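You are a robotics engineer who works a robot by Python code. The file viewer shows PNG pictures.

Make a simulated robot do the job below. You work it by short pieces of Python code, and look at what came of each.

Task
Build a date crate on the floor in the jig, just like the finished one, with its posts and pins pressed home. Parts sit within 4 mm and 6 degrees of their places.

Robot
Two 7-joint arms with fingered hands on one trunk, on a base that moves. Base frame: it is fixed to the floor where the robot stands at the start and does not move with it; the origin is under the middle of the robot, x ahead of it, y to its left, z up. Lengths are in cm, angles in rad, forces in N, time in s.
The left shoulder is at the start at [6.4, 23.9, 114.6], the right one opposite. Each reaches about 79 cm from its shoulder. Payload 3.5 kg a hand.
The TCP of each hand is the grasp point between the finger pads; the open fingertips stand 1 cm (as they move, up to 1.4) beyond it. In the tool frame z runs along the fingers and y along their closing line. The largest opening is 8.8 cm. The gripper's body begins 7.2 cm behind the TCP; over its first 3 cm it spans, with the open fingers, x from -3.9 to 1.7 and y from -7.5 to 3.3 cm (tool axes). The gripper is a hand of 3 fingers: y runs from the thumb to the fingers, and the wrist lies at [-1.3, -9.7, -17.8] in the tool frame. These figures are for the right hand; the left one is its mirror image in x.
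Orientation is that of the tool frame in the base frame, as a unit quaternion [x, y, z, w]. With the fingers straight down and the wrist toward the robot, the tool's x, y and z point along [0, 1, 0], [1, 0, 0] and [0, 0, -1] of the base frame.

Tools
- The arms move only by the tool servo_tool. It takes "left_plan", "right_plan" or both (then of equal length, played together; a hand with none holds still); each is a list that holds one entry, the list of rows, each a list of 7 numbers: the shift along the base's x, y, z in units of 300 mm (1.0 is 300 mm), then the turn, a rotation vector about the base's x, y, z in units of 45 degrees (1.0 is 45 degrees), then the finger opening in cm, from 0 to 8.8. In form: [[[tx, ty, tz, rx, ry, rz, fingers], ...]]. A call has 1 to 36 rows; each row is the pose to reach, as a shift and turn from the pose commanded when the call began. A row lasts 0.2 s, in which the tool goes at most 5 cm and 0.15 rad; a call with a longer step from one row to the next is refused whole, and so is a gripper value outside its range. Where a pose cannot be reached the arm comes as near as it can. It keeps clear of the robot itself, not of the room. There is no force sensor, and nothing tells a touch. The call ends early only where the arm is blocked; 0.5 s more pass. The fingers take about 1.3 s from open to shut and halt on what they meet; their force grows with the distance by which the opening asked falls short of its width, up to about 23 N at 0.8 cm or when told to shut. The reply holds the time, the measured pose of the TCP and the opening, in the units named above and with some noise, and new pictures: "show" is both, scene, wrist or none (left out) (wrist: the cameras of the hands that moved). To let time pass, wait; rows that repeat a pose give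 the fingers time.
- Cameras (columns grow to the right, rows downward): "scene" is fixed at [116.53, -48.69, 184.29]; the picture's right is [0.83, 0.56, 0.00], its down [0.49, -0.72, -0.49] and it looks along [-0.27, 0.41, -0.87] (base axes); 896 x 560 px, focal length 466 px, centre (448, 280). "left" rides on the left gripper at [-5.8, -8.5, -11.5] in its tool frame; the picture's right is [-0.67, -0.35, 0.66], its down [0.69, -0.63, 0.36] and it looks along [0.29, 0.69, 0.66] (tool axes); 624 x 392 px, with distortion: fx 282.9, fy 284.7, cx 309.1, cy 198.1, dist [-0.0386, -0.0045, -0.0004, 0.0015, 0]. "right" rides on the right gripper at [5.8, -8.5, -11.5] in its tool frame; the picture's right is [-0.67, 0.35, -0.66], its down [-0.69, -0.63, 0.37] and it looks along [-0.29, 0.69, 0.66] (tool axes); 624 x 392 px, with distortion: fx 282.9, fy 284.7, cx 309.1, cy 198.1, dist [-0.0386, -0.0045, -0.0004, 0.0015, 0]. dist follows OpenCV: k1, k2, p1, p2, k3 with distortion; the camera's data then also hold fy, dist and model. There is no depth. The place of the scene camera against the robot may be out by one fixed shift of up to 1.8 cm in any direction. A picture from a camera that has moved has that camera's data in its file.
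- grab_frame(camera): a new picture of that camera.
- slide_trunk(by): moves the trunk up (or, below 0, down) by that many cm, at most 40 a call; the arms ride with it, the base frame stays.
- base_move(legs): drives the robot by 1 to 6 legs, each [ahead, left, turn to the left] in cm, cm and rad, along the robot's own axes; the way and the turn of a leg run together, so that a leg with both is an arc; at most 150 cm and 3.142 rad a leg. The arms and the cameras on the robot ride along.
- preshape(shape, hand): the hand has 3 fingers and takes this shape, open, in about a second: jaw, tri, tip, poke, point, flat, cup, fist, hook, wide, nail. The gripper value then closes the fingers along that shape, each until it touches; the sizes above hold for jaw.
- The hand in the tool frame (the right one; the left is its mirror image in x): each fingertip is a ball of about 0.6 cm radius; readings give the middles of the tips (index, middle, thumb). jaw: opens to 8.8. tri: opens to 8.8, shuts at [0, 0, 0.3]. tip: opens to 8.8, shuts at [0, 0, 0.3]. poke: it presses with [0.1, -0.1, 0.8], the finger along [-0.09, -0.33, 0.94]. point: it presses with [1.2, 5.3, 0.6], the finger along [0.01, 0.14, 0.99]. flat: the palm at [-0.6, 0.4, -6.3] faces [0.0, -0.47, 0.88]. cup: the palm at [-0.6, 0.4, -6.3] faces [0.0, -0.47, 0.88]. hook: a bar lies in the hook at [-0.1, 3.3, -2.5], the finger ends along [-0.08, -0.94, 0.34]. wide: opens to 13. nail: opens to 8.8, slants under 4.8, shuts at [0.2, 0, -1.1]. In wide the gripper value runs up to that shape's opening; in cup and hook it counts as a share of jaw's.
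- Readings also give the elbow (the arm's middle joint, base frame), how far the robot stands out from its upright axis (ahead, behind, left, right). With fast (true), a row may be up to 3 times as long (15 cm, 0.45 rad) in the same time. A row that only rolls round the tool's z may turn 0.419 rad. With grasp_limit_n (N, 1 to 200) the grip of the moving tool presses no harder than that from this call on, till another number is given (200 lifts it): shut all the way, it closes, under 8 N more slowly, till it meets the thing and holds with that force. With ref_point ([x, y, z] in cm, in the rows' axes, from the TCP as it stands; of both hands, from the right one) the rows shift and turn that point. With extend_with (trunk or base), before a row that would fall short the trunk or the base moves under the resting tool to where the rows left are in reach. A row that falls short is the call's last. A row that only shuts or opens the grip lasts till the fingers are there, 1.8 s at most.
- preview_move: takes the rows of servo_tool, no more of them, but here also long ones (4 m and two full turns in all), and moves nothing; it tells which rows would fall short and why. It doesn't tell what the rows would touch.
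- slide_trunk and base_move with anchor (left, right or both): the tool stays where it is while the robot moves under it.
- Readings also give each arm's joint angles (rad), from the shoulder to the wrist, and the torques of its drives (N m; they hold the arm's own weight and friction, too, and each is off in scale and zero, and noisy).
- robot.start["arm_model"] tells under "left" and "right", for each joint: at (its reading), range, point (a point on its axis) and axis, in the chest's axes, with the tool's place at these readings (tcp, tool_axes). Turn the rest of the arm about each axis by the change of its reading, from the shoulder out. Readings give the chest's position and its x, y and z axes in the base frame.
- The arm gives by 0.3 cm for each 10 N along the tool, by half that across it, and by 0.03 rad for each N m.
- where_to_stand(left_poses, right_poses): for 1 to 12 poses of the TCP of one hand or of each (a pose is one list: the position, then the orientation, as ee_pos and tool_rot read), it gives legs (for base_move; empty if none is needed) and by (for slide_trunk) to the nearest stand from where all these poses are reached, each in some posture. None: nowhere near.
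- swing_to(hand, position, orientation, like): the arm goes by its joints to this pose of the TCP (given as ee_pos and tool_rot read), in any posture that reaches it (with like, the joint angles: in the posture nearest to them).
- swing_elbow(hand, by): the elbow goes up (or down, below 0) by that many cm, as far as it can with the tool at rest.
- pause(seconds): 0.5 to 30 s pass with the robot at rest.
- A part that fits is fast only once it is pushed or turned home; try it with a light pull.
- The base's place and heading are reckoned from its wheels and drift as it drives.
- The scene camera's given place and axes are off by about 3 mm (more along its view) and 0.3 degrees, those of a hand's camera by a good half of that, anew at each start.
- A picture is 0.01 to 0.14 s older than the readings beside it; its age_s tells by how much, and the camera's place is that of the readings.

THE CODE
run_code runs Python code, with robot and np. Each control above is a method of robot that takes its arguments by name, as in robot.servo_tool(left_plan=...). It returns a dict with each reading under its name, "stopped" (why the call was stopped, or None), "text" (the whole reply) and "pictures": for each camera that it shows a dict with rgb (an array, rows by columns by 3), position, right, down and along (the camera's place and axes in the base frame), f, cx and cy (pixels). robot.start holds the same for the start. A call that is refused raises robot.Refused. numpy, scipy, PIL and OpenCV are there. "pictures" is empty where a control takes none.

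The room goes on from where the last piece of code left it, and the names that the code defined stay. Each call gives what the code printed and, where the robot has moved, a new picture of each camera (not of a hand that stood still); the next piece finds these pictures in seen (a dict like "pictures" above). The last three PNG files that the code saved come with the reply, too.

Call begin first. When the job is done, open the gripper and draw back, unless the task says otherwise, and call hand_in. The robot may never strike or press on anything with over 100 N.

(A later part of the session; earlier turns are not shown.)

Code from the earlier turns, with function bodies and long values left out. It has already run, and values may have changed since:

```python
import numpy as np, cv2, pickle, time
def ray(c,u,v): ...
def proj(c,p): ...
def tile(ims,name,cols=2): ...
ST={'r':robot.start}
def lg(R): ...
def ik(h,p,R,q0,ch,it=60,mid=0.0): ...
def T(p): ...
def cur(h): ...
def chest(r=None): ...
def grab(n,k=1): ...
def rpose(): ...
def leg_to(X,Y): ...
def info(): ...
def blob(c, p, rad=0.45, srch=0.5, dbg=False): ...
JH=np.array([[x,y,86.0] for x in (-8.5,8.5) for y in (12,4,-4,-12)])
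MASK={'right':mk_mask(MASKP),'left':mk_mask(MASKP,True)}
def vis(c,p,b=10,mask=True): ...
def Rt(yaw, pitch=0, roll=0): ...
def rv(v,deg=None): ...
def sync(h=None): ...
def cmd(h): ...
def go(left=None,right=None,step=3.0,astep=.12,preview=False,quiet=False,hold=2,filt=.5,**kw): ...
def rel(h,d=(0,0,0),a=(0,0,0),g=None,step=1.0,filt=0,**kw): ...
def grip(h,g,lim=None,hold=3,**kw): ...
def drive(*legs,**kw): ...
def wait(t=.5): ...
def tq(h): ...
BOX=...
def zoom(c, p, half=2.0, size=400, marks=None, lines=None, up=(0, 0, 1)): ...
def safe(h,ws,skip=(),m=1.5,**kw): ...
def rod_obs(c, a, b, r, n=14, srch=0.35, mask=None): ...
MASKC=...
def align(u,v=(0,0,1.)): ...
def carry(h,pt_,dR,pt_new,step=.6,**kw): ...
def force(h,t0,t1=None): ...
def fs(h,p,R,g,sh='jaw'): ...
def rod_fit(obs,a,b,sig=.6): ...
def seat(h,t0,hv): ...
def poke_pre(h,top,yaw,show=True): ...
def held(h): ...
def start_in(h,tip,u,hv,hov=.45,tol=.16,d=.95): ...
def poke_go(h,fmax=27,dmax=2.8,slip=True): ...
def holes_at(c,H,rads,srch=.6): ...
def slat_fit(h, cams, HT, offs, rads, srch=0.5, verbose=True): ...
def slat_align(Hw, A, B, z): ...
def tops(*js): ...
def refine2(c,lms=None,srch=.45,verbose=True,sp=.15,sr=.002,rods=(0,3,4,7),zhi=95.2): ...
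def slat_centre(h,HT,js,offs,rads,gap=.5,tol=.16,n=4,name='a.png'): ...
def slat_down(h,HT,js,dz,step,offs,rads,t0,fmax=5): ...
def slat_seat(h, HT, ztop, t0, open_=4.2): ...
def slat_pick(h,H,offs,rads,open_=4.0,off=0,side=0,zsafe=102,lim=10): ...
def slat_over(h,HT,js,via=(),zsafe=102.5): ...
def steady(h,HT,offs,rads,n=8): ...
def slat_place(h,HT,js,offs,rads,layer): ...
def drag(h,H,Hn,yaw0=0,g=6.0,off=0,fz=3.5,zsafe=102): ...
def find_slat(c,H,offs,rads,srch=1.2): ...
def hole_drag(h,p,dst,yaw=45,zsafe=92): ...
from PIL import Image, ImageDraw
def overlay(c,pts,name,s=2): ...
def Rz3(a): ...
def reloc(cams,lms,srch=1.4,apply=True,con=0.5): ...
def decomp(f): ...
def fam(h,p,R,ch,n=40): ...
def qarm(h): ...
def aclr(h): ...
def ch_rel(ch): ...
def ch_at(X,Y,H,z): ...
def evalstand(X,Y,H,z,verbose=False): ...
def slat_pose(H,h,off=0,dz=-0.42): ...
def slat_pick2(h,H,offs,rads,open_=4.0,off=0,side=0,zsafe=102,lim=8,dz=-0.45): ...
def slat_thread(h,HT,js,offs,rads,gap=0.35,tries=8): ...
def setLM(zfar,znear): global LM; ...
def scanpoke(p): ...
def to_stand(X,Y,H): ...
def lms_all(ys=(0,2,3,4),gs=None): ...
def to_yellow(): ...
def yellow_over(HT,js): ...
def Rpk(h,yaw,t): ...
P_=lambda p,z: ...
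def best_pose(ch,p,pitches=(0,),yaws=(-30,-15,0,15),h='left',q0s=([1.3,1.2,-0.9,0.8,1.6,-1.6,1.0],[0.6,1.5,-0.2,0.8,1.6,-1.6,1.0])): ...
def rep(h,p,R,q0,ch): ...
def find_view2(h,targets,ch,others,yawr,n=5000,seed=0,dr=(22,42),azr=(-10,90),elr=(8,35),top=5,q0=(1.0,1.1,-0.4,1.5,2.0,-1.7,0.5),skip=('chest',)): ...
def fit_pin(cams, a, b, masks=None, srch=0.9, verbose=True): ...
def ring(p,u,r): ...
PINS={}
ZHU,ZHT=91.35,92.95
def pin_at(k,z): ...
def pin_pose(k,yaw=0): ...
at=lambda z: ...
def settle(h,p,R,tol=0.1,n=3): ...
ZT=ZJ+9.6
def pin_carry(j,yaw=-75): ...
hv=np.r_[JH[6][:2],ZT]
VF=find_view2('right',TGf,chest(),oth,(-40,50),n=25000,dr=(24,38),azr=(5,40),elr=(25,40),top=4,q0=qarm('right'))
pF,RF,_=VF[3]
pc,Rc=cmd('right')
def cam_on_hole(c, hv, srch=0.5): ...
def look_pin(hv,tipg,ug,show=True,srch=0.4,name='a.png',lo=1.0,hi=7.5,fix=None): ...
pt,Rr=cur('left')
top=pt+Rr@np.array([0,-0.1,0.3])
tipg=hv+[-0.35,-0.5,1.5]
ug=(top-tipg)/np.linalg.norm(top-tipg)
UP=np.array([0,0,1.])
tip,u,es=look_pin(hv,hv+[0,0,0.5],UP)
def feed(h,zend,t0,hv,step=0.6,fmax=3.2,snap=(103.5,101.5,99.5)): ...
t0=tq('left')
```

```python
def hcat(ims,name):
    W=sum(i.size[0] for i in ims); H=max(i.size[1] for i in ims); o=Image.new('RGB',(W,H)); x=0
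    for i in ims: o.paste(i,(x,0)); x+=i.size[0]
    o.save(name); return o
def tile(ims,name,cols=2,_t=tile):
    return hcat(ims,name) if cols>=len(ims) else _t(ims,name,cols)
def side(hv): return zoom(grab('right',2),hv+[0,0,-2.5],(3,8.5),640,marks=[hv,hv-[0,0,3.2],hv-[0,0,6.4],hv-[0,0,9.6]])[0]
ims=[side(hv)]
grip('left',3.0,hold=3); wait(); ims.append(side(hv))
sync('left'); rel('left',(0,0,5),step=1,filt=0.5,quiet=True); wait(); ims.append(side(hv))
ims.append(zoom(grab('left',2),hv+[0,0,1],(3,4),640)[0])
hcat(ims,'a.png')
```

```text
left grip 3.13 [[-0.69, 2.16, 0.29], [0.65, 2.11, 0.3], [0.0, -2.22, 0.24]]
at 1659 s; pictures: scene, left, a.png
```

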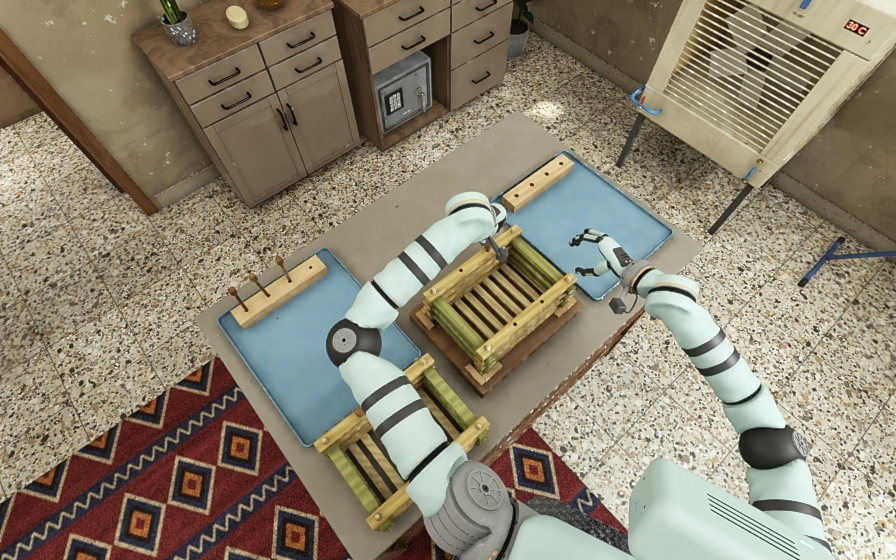

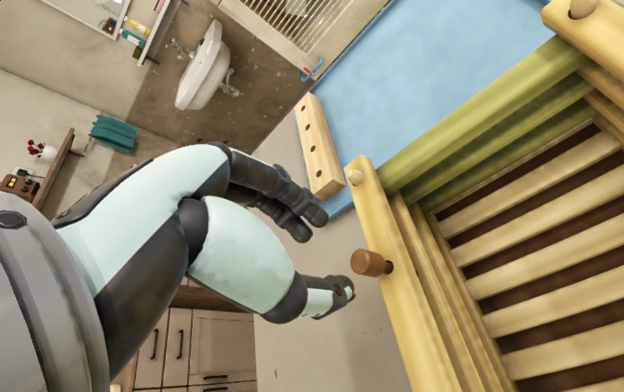

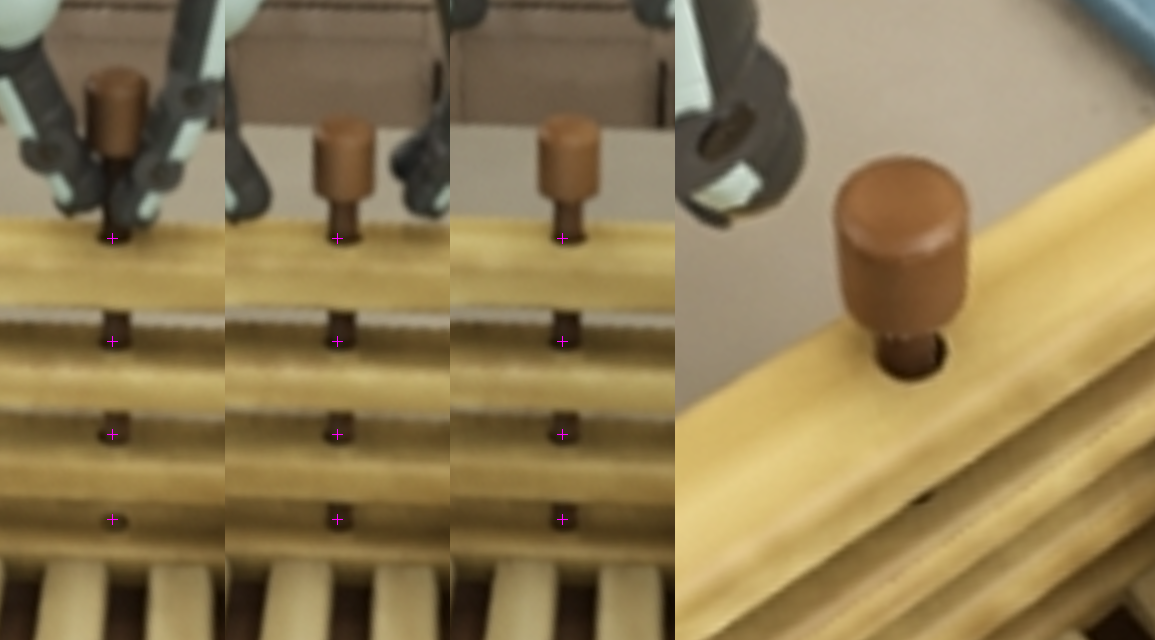

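```python
def pin_look(k,yaw=0,dys=(11,3)):
    y=PINS[k][0][1]; cs=[]
    pc,Rc=cmd('left')
    ws=[(np.r_[pc[:2],max(pc[2],105)],Rc),([14,8,106],Rt(-45)),([31,24,103],Rt(-5))] if pc[0]<20 else []
    for dy in dys:
        ws+=[([32.5,y+dy,100],Rt(yaw))]
        safe('left',ws,skip=('chest',),step=2.5,quiet=True); wait(); cs.append(grab('left',3)); print(qarm('left')); ws=[]
    PINS[k]=fit_pin(cs,*PINS[k],srch=0.6)
    p,R=pin_pose(k,yaw)
    ws=[(p+[0,0,8],R),(p+[0,0,5],R)]
    t=go(left=ws+[(p,R),(p+[0,0,7],R)],preview=True,quiet=True); assert 'every row' in t,t
    go(left=ws,step=1.5); wait(); cs.append(grab('left',3)); print(qarm('left'))
    PINS[k]=fit_pin(cs,*PINS[k],srch=0.4); a,b=PINS[k]
    u=(b-a)/np.linalg.norm(b-a); at=lambda z:pin_at(k,z)
    hcat([zoom(c,at(91.0),3,400,lines=[ring(at(ZHU),u,0.75),ring(at(ZHT),u,0.75),[at(86),at(93.2)]])[0] for c in cs],'a.png')
pin_look(1)
```

```text
[ 0.995  2.281 -1.503  1.232  2.295 -0.808  0.62 ]
[ 0.843  2.197 -1.213  1.285  2.093 -0.908  0.949]
[16, 16] res 0.01 [39.21 32.46 84.57] [39.37 32.26 90.57] w 0.76 1.58
left at [39.39 32.26 95.67] err [ 0.1  -0.    0.05] deg 0.20 grip 3.13
[ 0.89   1.785 -1.018  0.73   1.998 -1.07   0.78 ]
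[16, 16, 16] res 0.01 [39.13 32.48 84.57] [39.29 32.28 90.57] w 0.76 1.56
at 1670 s; pictures: scene, left, a.png
```

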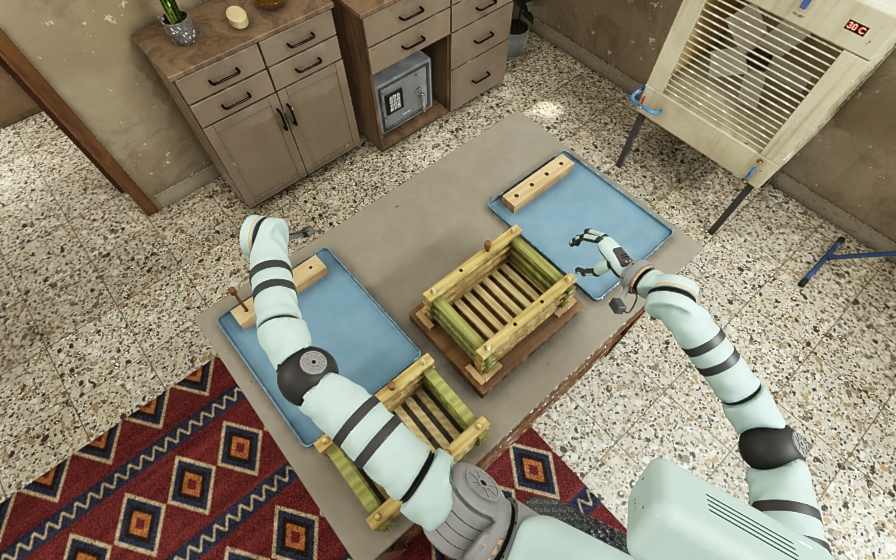

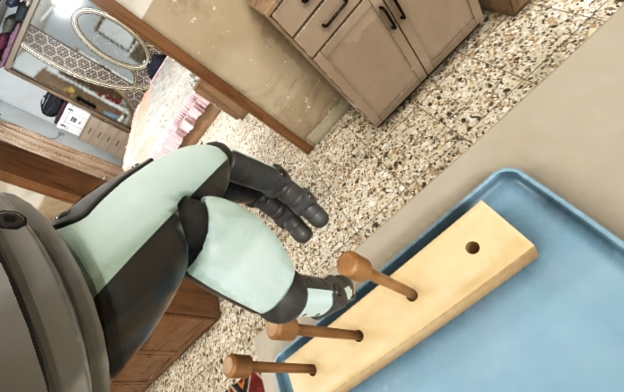

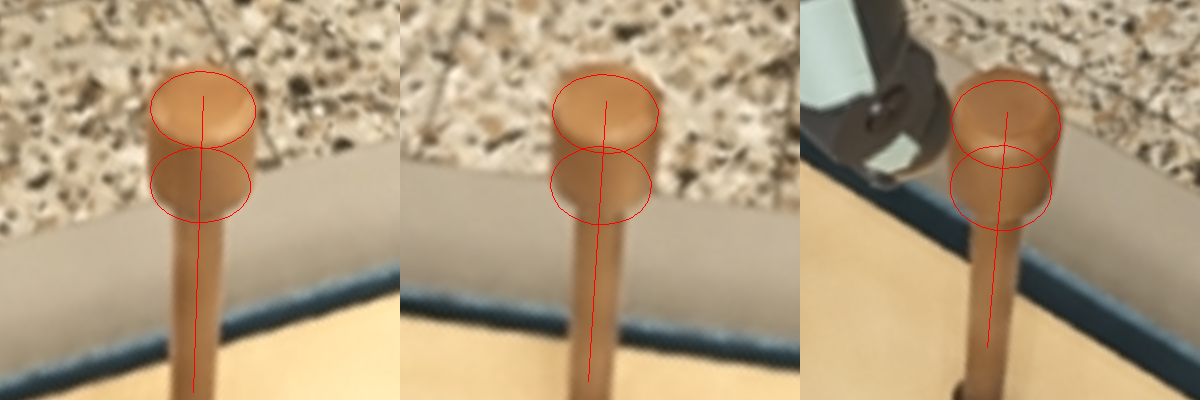

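```python
def pin_take(k,yaw=0):
    h='left'; p,R=pin_pose(k,yaw)
    go(left=[(p,R)],step=0.8,filt=0); settle(h,p,R)
    c0=grab(h,2); t0=tq(h)
    grip(h,1.5,hold=2); grip(h,0,lim=5,hold=8); c2=grab(h,2); print(force(h,t0))
    ims=[zoom(c,pin_at(k,90.5),3.5,450,lines=[[pin_at(k,86),pin_at(k,93.2)]])[0] for c in (c0,c2)]
    ft=np.array(ST['r']['left_fingertips']); w=ft[:2,1].mean()-ft[2,1]; print('w %.2f'%w)
    if w>0.95:
        for dz in (1.2,1.5,1.8):
            rel(h,(0,0,dz),step=0.4,quiet=True); F=force(h,t0); c=grab(h,2); print(cur(h)[0],F,ST['r']['left_fingertips'])
            ims.append(zoom(c,pin_at(k,88.5)+[0,0,2],(3,7),450)[0])
            if abs(F[2])>4: break
    hcat(ims,'a.png')
pin_take(1)
```

```text
left at [39.37 32.2  90.69] err [ 0.16 -0.09  0.07] deg 0.20 grip 3.13
  settled [-0.01  0.07  0.11]
left grip 1.37 [[-0.71, 1.27, 0.37], [0.71, 1.29, 0.3], [-0.02, -1.46, 0.3]]
left grip 0.0 [[-0.73, 0.71, 0.47], [0.74, 0.61, 0.34], [0.08, -0.54, 0.31]]
[-0.8 -0.5  1.3]
w 1.20
[39.246 32.358 91.91 ] [-1.4 -1.   0.9] [[-0.73, 0.71, 0.47], [0.74, 0.61, 0.34], [0.08, -0.54, 0.31]]
[39.175 32.303 93.57 ] [ 0.5 -0.3 -1. ] [[-0.73, 0.71, 0.47], [0.74, 0.61, 0.34], [0.08, -0.54, 0.31]]
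[39.275 32.517 95.27 ] [-0.9 -0.4  0.2] [[-0.73, 0.71, 0.47], [0.74, 0.61, 0.34], [0.08, -0.54, 0.31]]
at 1682 s; pictures: scene, left, a.png
```

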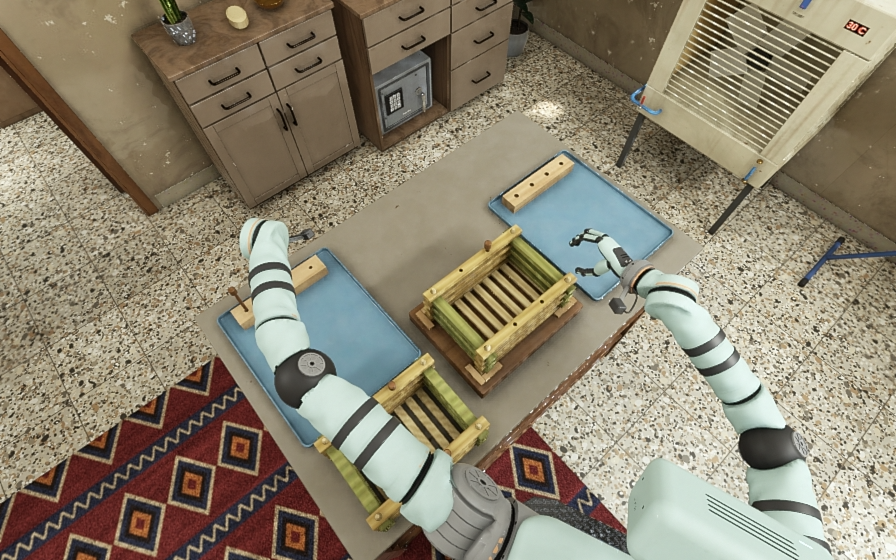

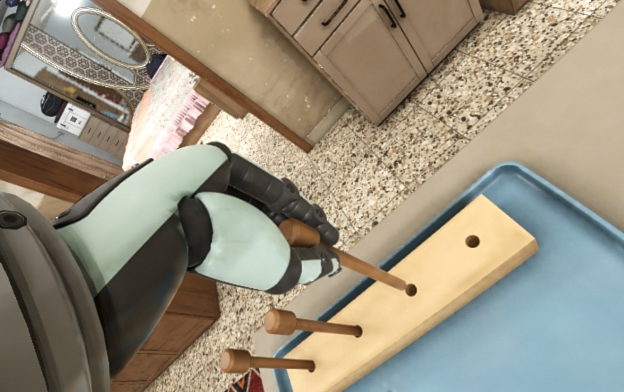

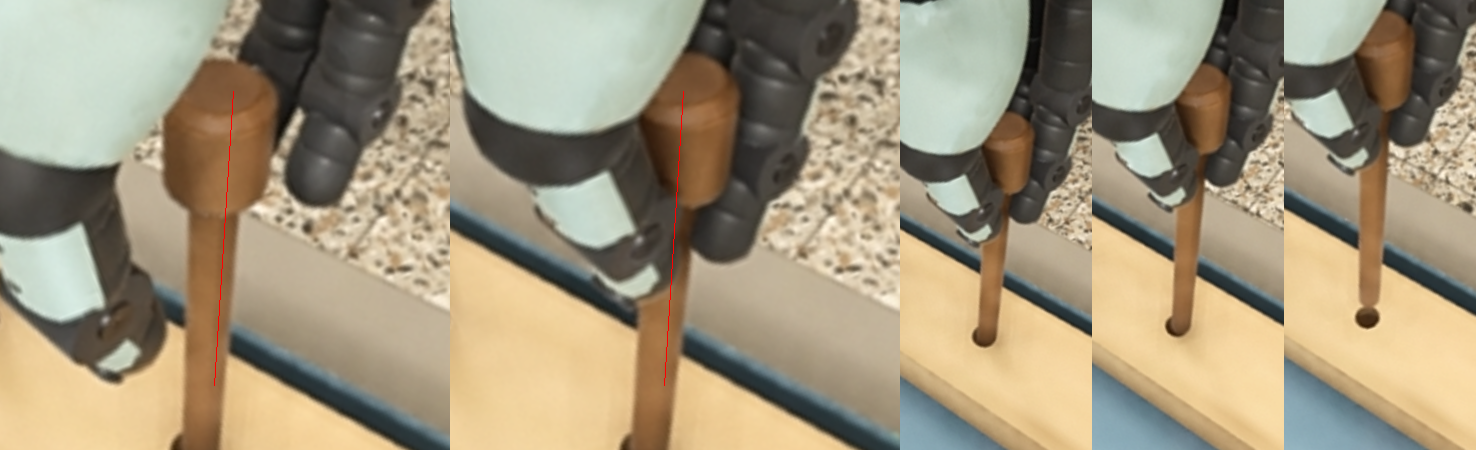

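```python
def pin_over(j,yaw=-75):
    pin_carry(j,yaw); hv=np.r_[JH[j][:2],ZT]
    pt,Rr=cur('left'); top=pt+Rr@np.array([0,0,0.3]); tipg=np.r_[pt[:2],ZT+1.8]
    ug=(top-tipg)/np.linalg.norm(top-tipg)
    tip,u,es=look_pin(hv,tipg,ug,srch=0.8,show=False)
    tip,u,es=look_pin(hv,tip,u,srch=0.3)
    return hv,tip,u
hv,tip,u=pin_over(5)
```

```text
left at [  8.52   3.88 107.09] err [-0.01 -0.09 -0.11] deg 0.37 grip 0.0
[ 1.105  1.777 -0.553  1.669  2.142 -1.417  0.576] [  2.2  40.6 115.7] [[-0.74, 0.59, 0.32], [0.72, 0.54, 0.32], [0.08, -0.54, 0.31]]
   [14, 12] res 0.00 off [-0.42  0.21  1.8 ] tilt [ 2.5 -2. ] cam [[-0.07, 0.15, -0.03], [-0.15, 0.2, -0.11]]
   [14, 12] res 0.00 off [-0.43  0.21  1.8 ] tilt [ 2.6 -2.1] cam [[-0.07, 0.15, -0.03], [-0.15, 0.2, -0.11]]
at 1692 s; pictures: scene, left, a.png
```

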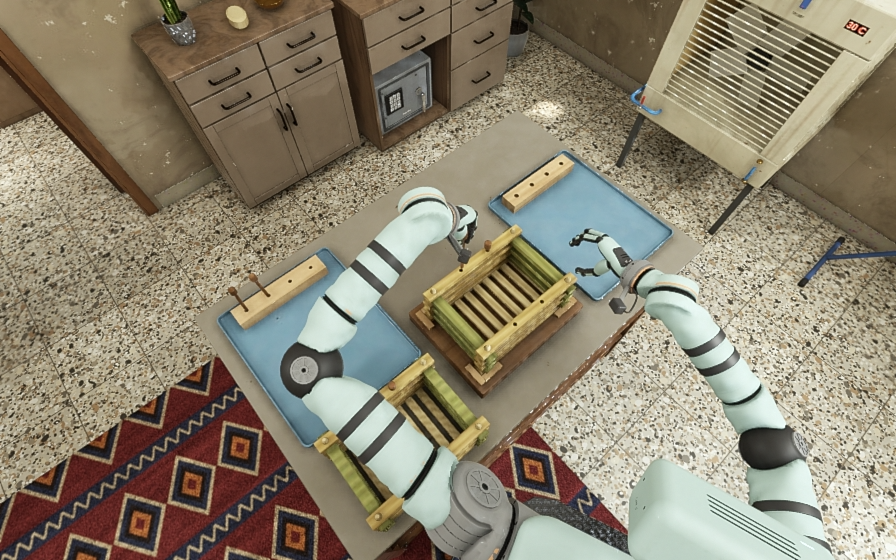

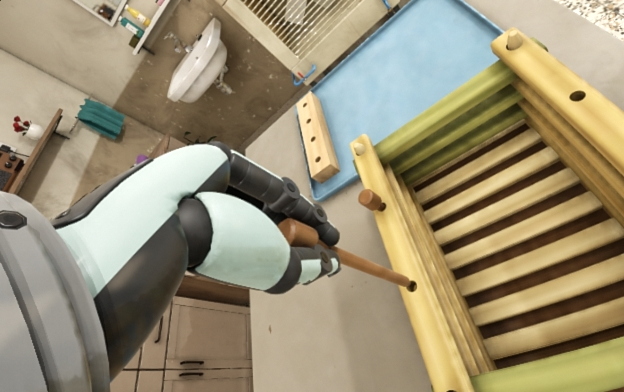

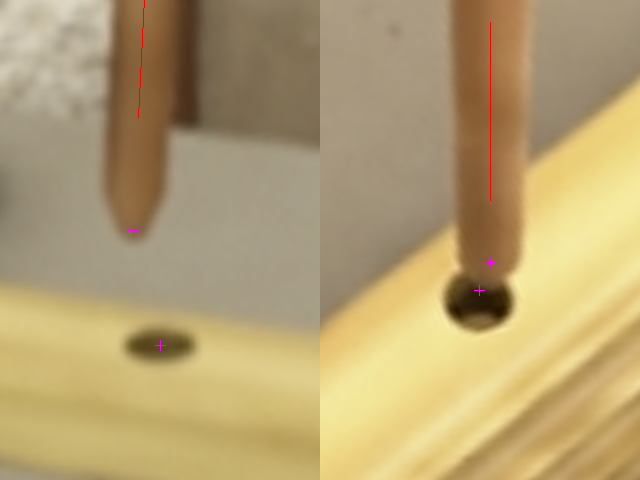

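```python
def pin_in(hv,tip,u):
    carry('left',tip,align(u),hv+[0,0,0.9],quiet=True); wait()
    tip,u,es=look_pin(hv,hv+[0,0,0.9],UP,show=False)
    for k in range(4):
        carry('left',tip,rv(lg(align(u))*(1 if k==0 else 0.7)),hv+[0,0,0.55]+((tip-hv)*[1,1,0]*(0 if k==0 else 0.3)),quiet=True); wait()
        tip,u,es=look_pin(hv,hv+[0,0,0.55],UP,name='b.png')
        if np.linalg.norm((tip-hv)[:2])<0.14 and np.linalg.norm(u[:2])<0.025: break
    else: raise RuntimeError('not aligned')
    t0=tq('left'); print(cur('left')[0])
    return feed('left',97.0,t0,hv,snap=(103.5,100.5))
ok=pin_in(hv,tip,u); print(ok)
```

```text
[14, 13] res 0.00 off [0.03 0.11 0.9 ] tilt [ 0.1 -0.6] cam [[-0.07, 0.15, -0.03], [-0.29, 0.09, -0.14]]
   [14, 13] res 0.00 off [ 0.13 -0.03  0.55] tilt [-0.5  0.3] cam [[-0.07, 0.15, -0.04], [-0.12, 0.2, -0.12]]
[  8.563   4.217 105.98 ]
  105.4 [ 0.2 -0.4 -0.8]  104.8 [-0.6  1.3  0.3]  104.3 [-0.6  0.9  0. ]  103.6 [-0.   1.3  0.7]  103.1 [-0.6  1.6  0.5]  102.6 [-0.2  0.4  0.1]  101.9 [-0.8  1.4  1.3]  101.3 [ 0.1  0.6 -0.1]  100.5 [-0.4  1.5  1.5]  100.3 [-0.4  0.9  1.1]  99.5 [-0.2  0.9  0.6]  99.0 [-0.6  1.2  1.4]  98.4 [-0.4  1.7  2. ]  97.6 [0.1 1.3 1.1]  97.2 [-0.7  1.9  2.2]
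True
at 1707 s; pictures: scene, left, b.png, a.png
```

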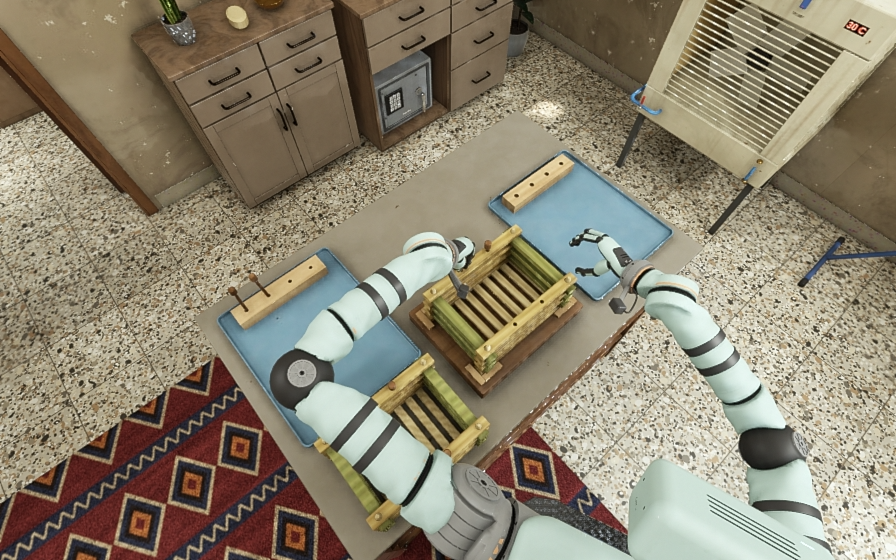

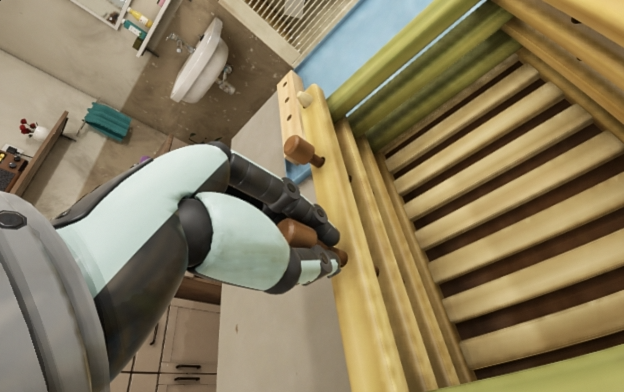

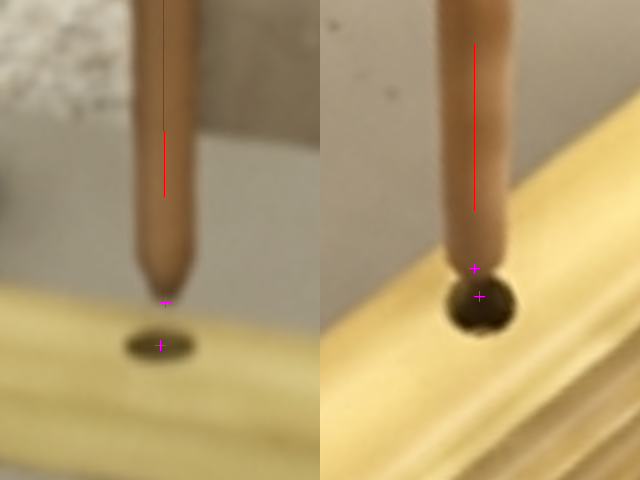

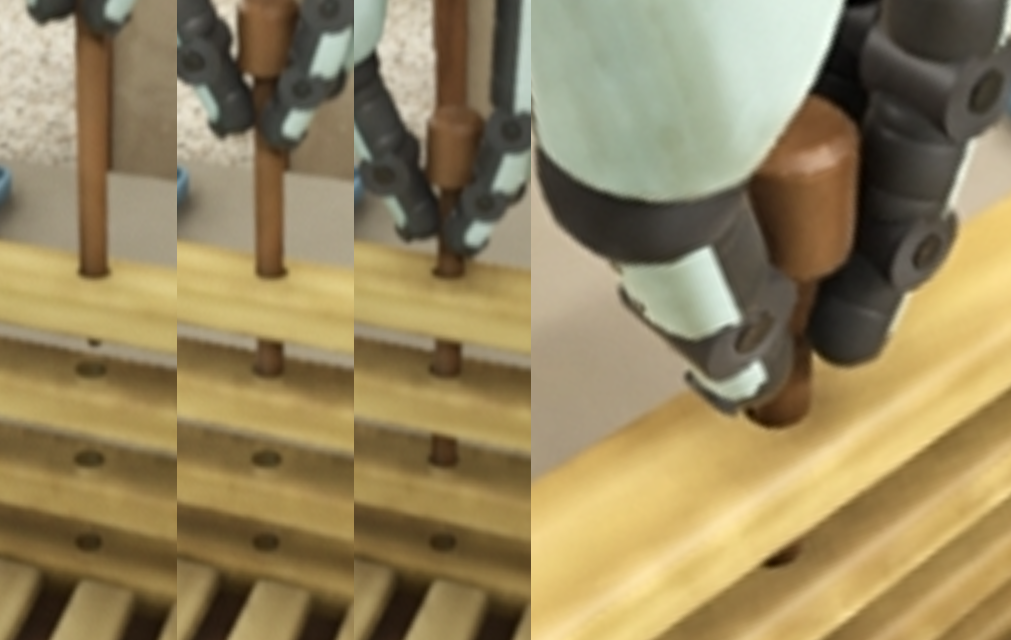

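```python
def pin_release(hv):
    ims=[side(hv)]
    grip('left',3.0,hold=3); wait()
    sync('left'); rel('left',(0,0,5),step=1,filt=0.5,quiet=True); wait(); ims.append(side(hv))
    ims.append(zoom(grab('left',2),hv+[0,0,1],(3,4),640)[0])
    hcat(ims,'a.png')
pin_release(hv)
LM=[(np.r_[JH[j][:2],ZT],0.42) for j in (1,2)]
BOX['crate']=[-10,10,-13.6,13.6,0,98.3]
pc,Rc=cmd('left')
go(left=[(np.r_[pc[:2],108],Rc),([-3,-4,112],Rt(-60))],right=[(pF+[-5,-3,3],RF),(pF+[-14,-8,4],RF)],quiet=True)
info()
drive(leg_to(-51.9,44))
cl=grab('left',3); cr=grab('right',3)
x=reloc([cl,cr],list(LM),srch=1.2); print(rpose()); info()
```

```text
left grip 2.84 [[-0.79, 2.09, 0.43], [0.83, 2.06, 0.3], [0.06, -2.21, 0.25]]
robot at X -51.8 Y 35.1 heading -66.6
chest [-51.071  31.607 108.75 ] trunk [-16.4, 29.0] out [67.2, 26.4, 53.9, 38.7]
left [ -3.02   -3.938 112.   ] y [ 0.498 -0.867  0.006] z [ 0.    -0.006 -1.   ] elbow [  2.476  29.148 115.83 ] q [1.597, 1.41, -0.735, 1.777, 2.009, -1.976, 1.482] grip 2.84 tri
right [-22.247 -20.106 108.4  ] y [ 0.748 -0.467  0.471] z [ 0.604  0.186 -0.775] elbow [-64.507 -12.672 103.6  ] q [1.468, 0.593, -0.63, 1.456, 1.555, -1.0, 0.691] grip 4.06 jaw
robot at X -52.1 Y 44.1 heading -66.5
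left [-8.5  4.  95.2] [-0.2 -0.7]
left [-8.5 -4.  95.2] [ 0.  -0.2]
right [-8.5  4.  95.2] [-0.4  0. ]
right [-8.5 -4.  95.2] [-0.4 -0.2]
fit [ 0.11  -0.127] -0.41196454706077007 n 4
(np.float64(-52.4987682125263), np.float64(43.832060622555886), np.float64(-66.07365778944333))
robot at X -52.5 Y 43.8 heading -66.1
chest [-51.853  40.402 108.69 ] trunk [-16.4, 29.0] out [67.3, 26.4, 53.8, 38.7]
left [ -3.24    5.298 111.81 ] y [ 0.506 -0.862  0.004] z [-0.    -0.004 -1.   ] elbow [  1.739  38.089 115.64 ] q [1.595, 1.407, -0.735, 1.77, 2.005, -1.974, 1.477] grip 2.84 tri
right [-22.457 -11.082 108.36 ] y [ 0.752 -0.46   0.471] z [ 0.602  0.191 -0.775] elbow [-64.351  -4.1   103.66 ] q [1.47, 0.588, -0.632, 1.445, 1.559, -0.998, 0.686] grip 4.06 jaw
at 1716 s; pictures: scene, right, left, a.png
```

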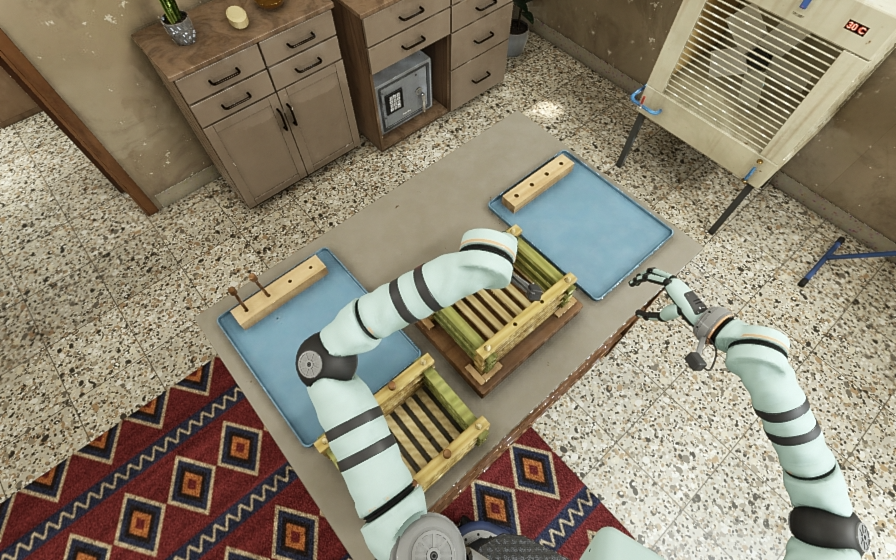

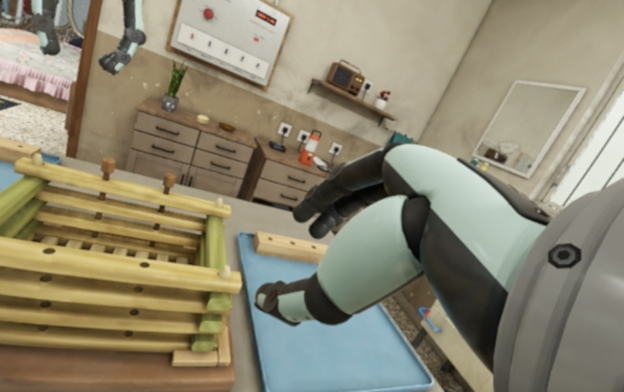

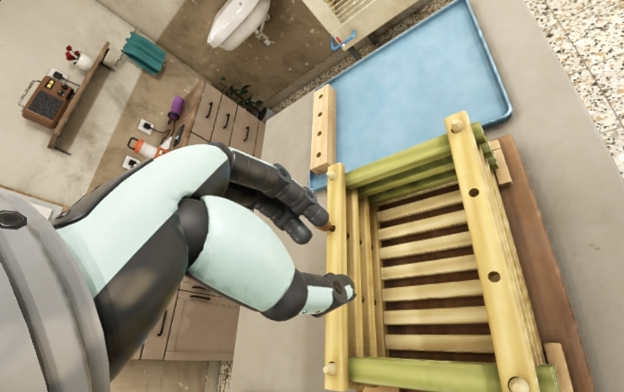

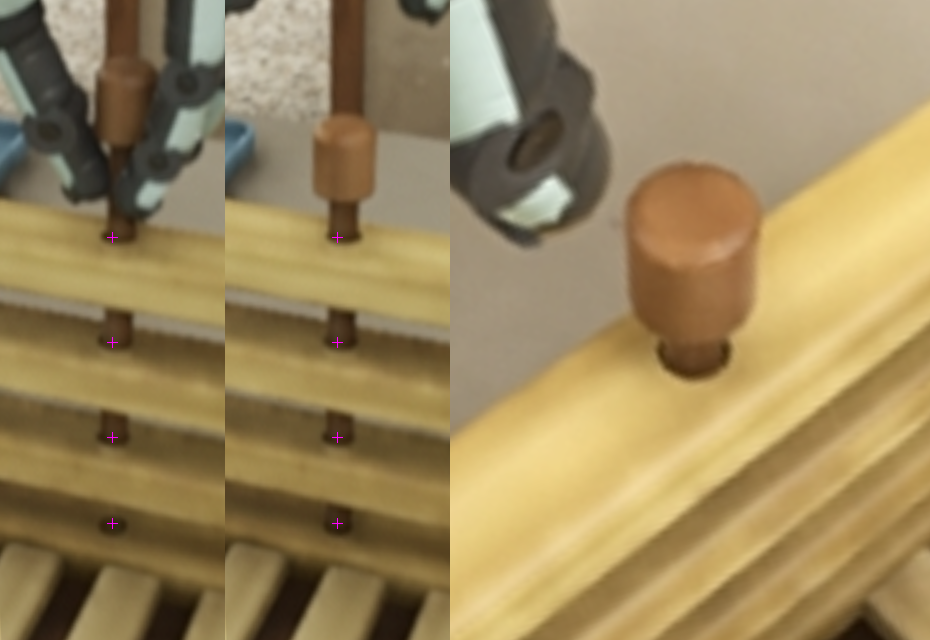

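```python
PINS[2]=(np.array([39.0,38.9,84.6]),np.array([39.2,39.1,90.6])); PINS[3]=(np.array([38.9,44.7,84.6]),np.array([39.2,44.5,90.6]))
def pin_look(k,yaw=0,dys=(11,3)):
    y=PINS[k][0][1]; cs=[]
    pc,Rc=cmd('left')
    ws=[(np.r_[pc[:2],max(pc[2],106)],Rc),([14,14,107],Rt(-45)),([31,32,103],Rt(-5))] if pc[0]<20 else []
    for dy in dys:
        ws+=[([32.5,y+dy,100],Rt(yaw))]
        safe('left',ws,skip=('chest',),step=2.5,quiet=True); wait(); cs.append(grab('left',3)); print(qarm('left')); ws=[]
    PINS[k]=fit_pin(cs,*PINS[k],srch=0.8); a,b=PINS[k]
    assert np.linalg.norm((b-a)[:2])<0.5
    p,R=pin_pose(k,yaw)
    ws=[(p+[0,0,8],R),(p+[0,0,5],R)]
    t=go(left=ws+[(p,R),(p+[0,0,7],R)],preview=True,quiet=True); assert 'every row' in t,t
    go(left=ws,step=1.5); wait(); cs.append(grab('left',3)); print(qarm('left'))
    PINS[k]=fit_pin(cs,*PINS[k],srch=0.4); a,b=PINS[k]
    u=(b-a)/np.linalg.norm(b-a); at=lambda z:pin_at(k,z)
    hcat([zoom(c,at(91.0),3,400,lines=[ring(at(ZHU),u,0.75),ring(at(ZHT),u,0.75),[at(86),at(93.2)]])[0] for c in cs],'a.png')
BOX['chest']=[-75,-36,15,70,0,160]
pin_look(2)
```

```text
[ 0.918  2.215 -1.388  1.197  2.25  -0.834  0.703]
[ 0.822  2.112 -1.094  1.216  2.039 -0.998  1.004]
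[16, 16] res 0.00 [38.7  39.31 84.6 ] [38.94 39.52 90.6 ] w 0.74 1.57
left at [39.03 39.39 95.74] err [ 0.18 -0.12  0.12] deg 0.21 grip 2.84
[ 0.935  1.702 -0.911  0.656  1.881 -1.147  0.803]
[16, 16, 16] res 0.01 [38.74 39.3  84.59] [38.96 39.51 90.59] w 0.76 1.55
at 1727 s; pictures: scene, left, a.png
```

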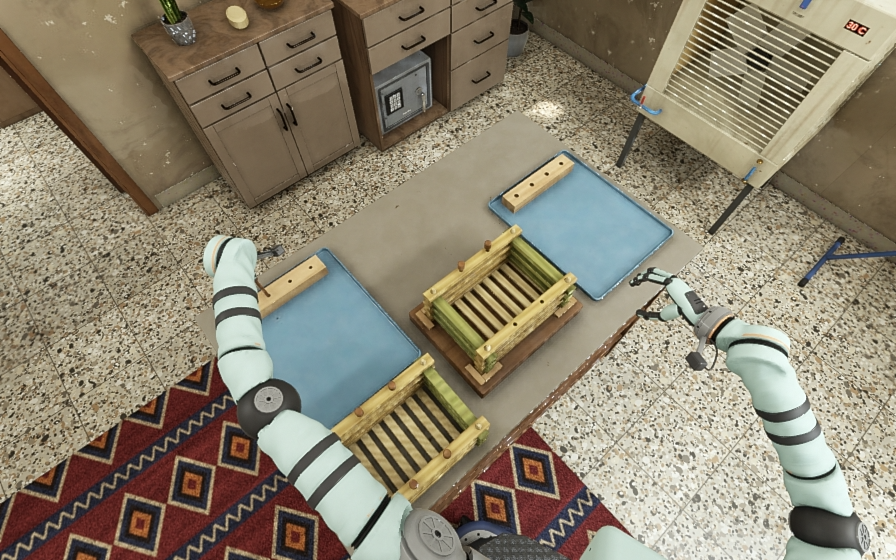

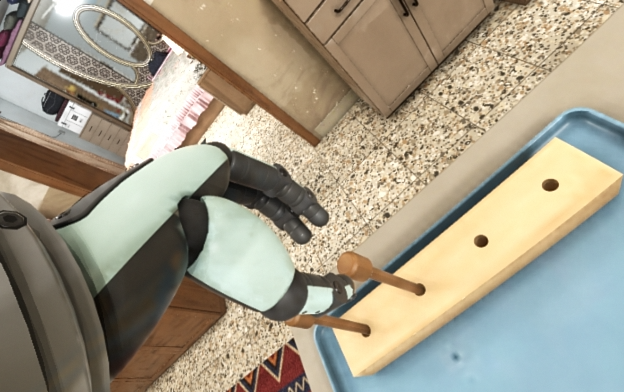

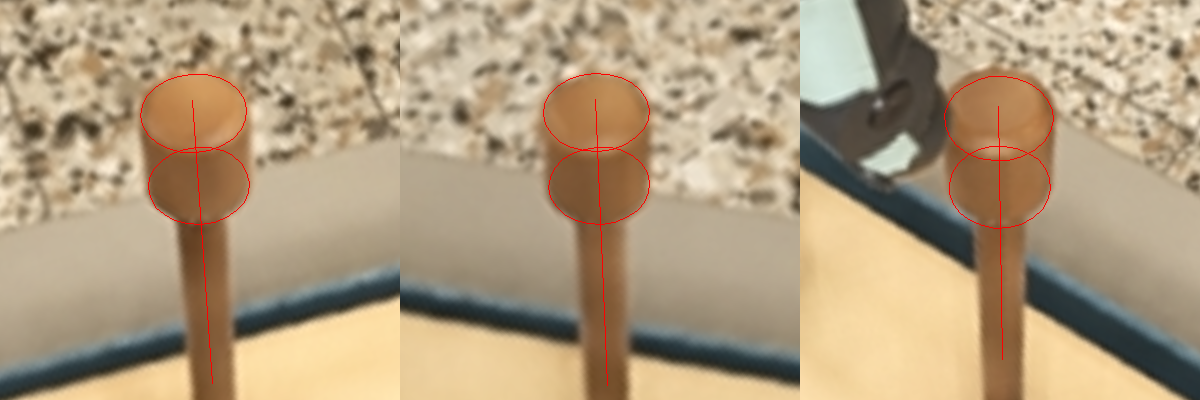

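```python
pin_take(2)
```

```text
left at [39.   39.56 90.65] err [0.13 0.05 0.03] deg 0.18 grip 2.84
  settled [ 0.09 -0.05  0.06]
left grip 1.58 [[-0.67, 1.33, 0.25], [0.75, 1.34, 0.32], [0.02, -1.41, 0.18]]
left grip 0.04 [[-0.58, 0.21, 0.45], [0.78, 0.37, 0.28], [0.09, -1.13, 0.33]]
[ 0.1 -0.1  0.5]
w 1.42
[38.782 39.48  91.9  ] [ 0.4 -0.2  0.5] [[-0.68, 0.28, 0.36], [0.78, 0.37, 0.28], [-0.03, -0.97, 0.33]]
[38.855 39.424 93.3  ] [-0.3 -0.8 -0.1] [[-0.68, 0.28, 0.36], [0.78, 0.37, 0.28], [-0.1, -0.97, 0.38]]
[38.784 39.368 95.02 ] [-0.   0.1 -0.6] [[-0.63, 0.02, 0.3], [0.75, 0.56, 0.36], [-0.1, -0.76, 0.14]]
at 1739 s; pictures: scene, left, a.png
```

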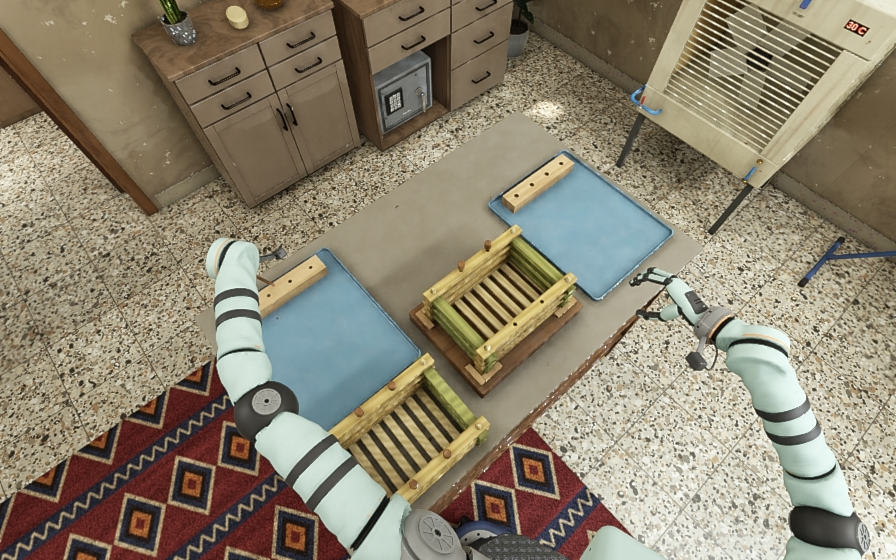

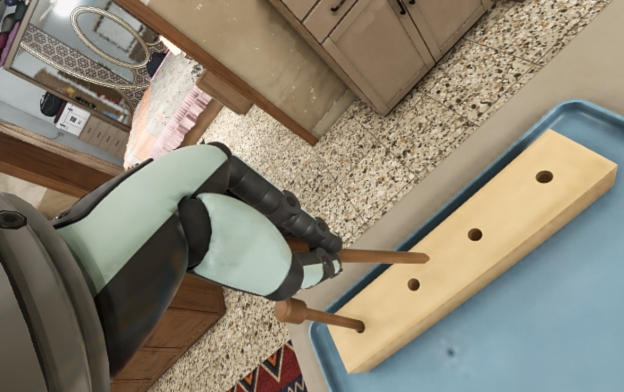

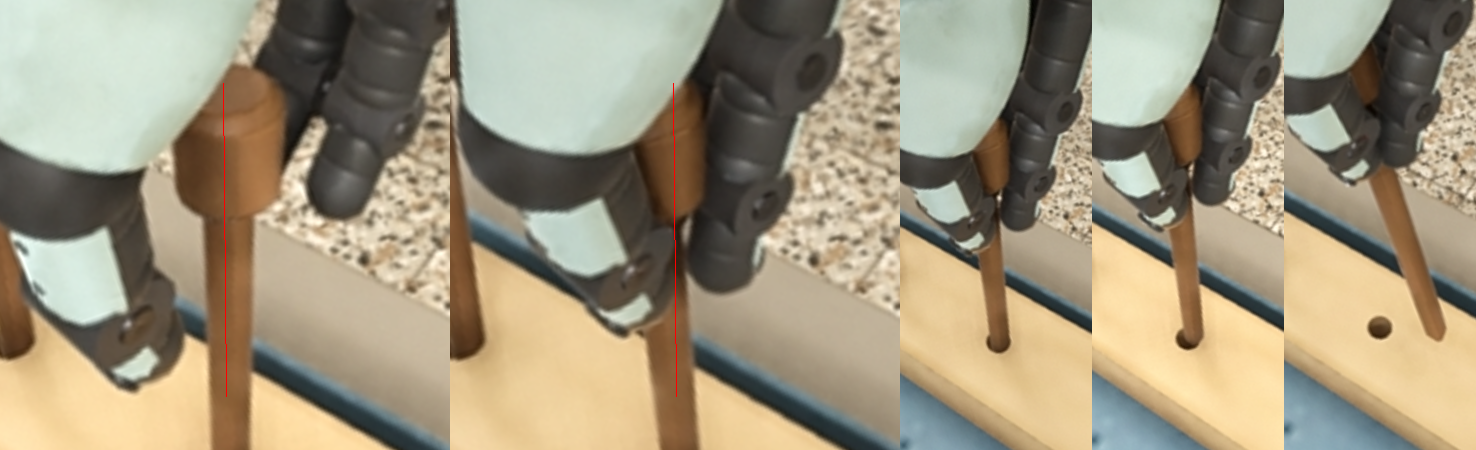

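```python
c=grab('left',2); print(ST['r']['left_fingertips'])
im=Image.fromarray(c['rgb']).crop((280,215,450,305)).resize((1360,720),Image.BICUBIC); im.save('a.png')
pt,Rr=c['tool']
def tip_from(c,uv,G=(0.15,-0.1,0.3),L=10.0):
    pt,Rr=c['tool']; g=pt+Rr@np.array(G); o,d=ray(c,*uv); d=d/np.linalg.norm(d)
    b=(g-o)@d; t=b+np.sqrt(L*L-(np.linalg.norm(g-o)**2-b*b)); tip=o+d*t
    return tip,(g-tip)/L
for L in (9.8,10.05,10.3):
    tip,u=tip_from(c,(429.5,258),L=L); print(L,tip,np.degrees(u[:2]),(tip-pt)@Rr)
hb=blob(c,np.array([38.7,39.25,83.85]),0.43,0.6); print(hb)
for y in (33.3,27.3): print(blob(c,np.array([38.75,y,83.85]),0.43,0.6))
```

```text
[[-0.63, 0.02, 0.3], [0.75, 0.56, 0.36], [-0.1, -0.76, 0.14]]
9.8 [38.64  36.67  85.344] [ 0.262 16.663] [-2.741 -0.144  9.664]
10.05 [38.751 36.708 85.072] [-0.375 16.029] [-2.703 -0.034  9.936]
10.3 [38.861 36.747 84.803] [-0.975 15.428] [-2.666  0.076 10.206]
{'uv': array([413.309, 284.202]), 'p': array([38.447, 39.18 , 83.85 ]), 'd': np.float32(0.94556665), 'con': np.float32(0.70043105), 'score': np.float32(147.55087)}
{'uv': array([474.599, 234.272]), 'p': array([38.476, 33.22 , 83.85 ]), 'd': np.float32(0.9498995), 'con': np.float32(0.7542373), 'score': np.float32(165.66167)}
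{'uv': array([543.893, 176.476]), 'p': array([38.495, 27.251, 83.85 ]), 'd': np.float32(0.94811463), 'con': np.float32(0.746888), 'score': np.float32(165.3366)}
at 1739 s; pictures: a.png
```

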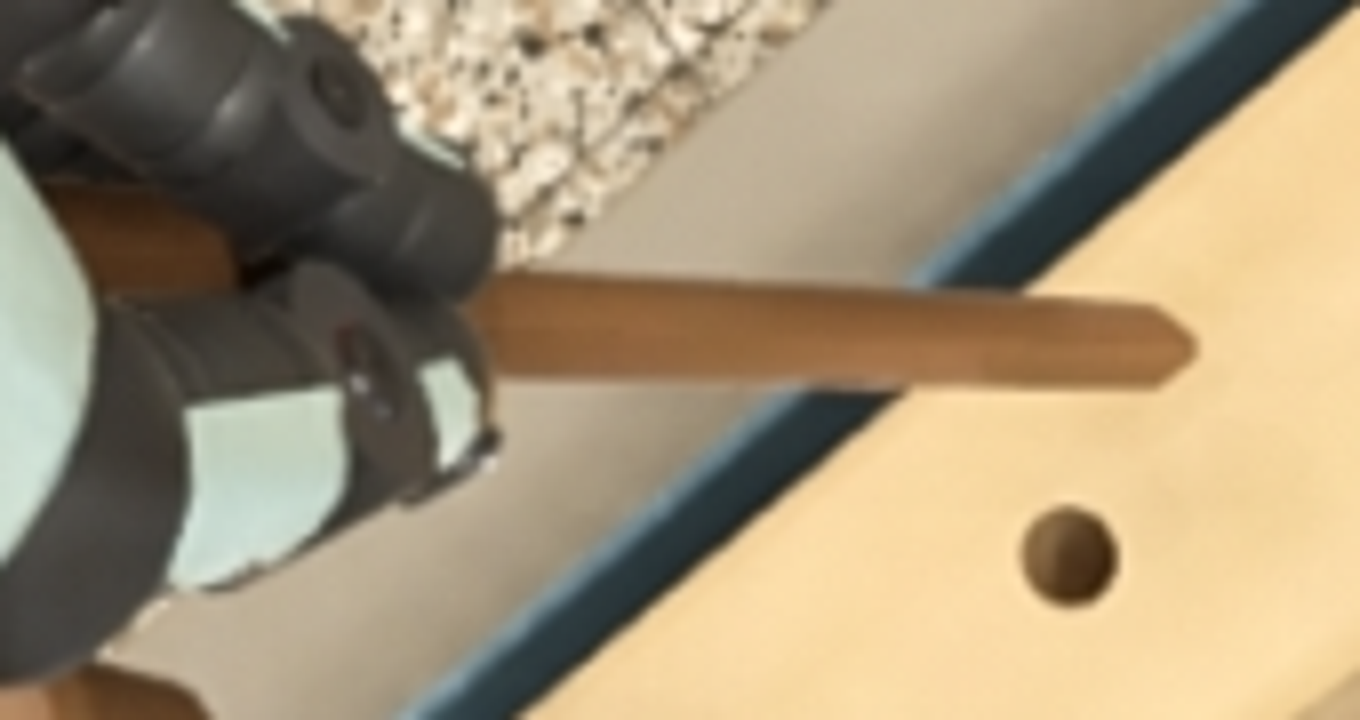

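```python
tip,u=tip_from(c,(427.4,258),L=10.05); tipT=(tip-pt)@Rr; print(tip,u,tipT)
ZB=83.72
hb=blob(c,np.array([38.55,39.25,ZB]),0.45,0.5)['p']; print(hb)
dR=rv(lg(align(u))*0.9); p_,R_=cmd('left')
pn=hb+[0,0,0.7]+dR@(p_-tip)
t=go(left=[(pn,dR@R_),(pn-[0,0,3.6],dR@R_)],preview=True,quiet=True); print(t)
q,e=ik('left',pn,dR@R_,qarm('left'),chest(),40); print(q,e)
```

```text
[38.865 36.834 85.038] [-0.018  0.267  0.963] [-2.578  0.08   9.971]
[38.496 39.211 83.72 ]
every row is in reach
left fingertips at the last pose, as now bent (base frame): [[53.8, -35.5, 90.9], [53.0, -36.8, 91.2], [54.4, -36.2, 91.2]]
[ 1.026  1.633 -0.938  0.627  1.667 -1.296  0.84 ] 0.027103099348951283
at 1739 s; pictures: scene
```

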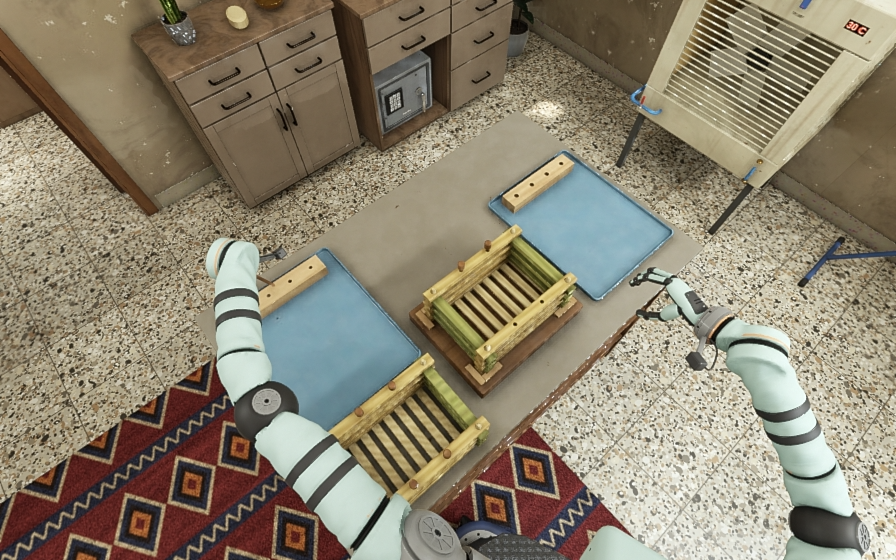

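```python
go(left=[(pn,dR@R_)],step=0.5,astep=0.035,filt=0,hold=3)
c=grab('left',2); print(ST['r']['left_fingertips']); pt,Rr=c['tool']; te=pt+Rr@tipT; print(te,te-hb, proj(c,te), proj(c,hb))
im=Image.fromarray(c['rgb']).crop((280,215,450,305)).resize((1360,720),Image.BICUBIC); d=ImageDraw.Draw(im)
for q_,col in ((te,(255,0,255)),(hb,(0,255,0))):
    uv=proj(c,q_); x,y=(uv[0]+.5-280)*8,(uv[1]+.5-215)*8; d.line([x-8,y,x+8,y],fill=col); d.line([x,y-8,x,y+8],fill=col)
im.save('a.png')
```

```text
left at [38.71 39.29 94.87] err [ 0.14 -0.04  0.06] deg 0.17 grip 0.04
[[-0.63, 0.02, 0.3], [0.67, 0.48, 0.47], [-0.01, -0.69, 0.17]]
[38.633 39.21  84.571] [ 0.137 -0.001  0.851] [428.52  257.245] [435.668 259.221]
at 1742 s; pictures: scene, left, a.png
```

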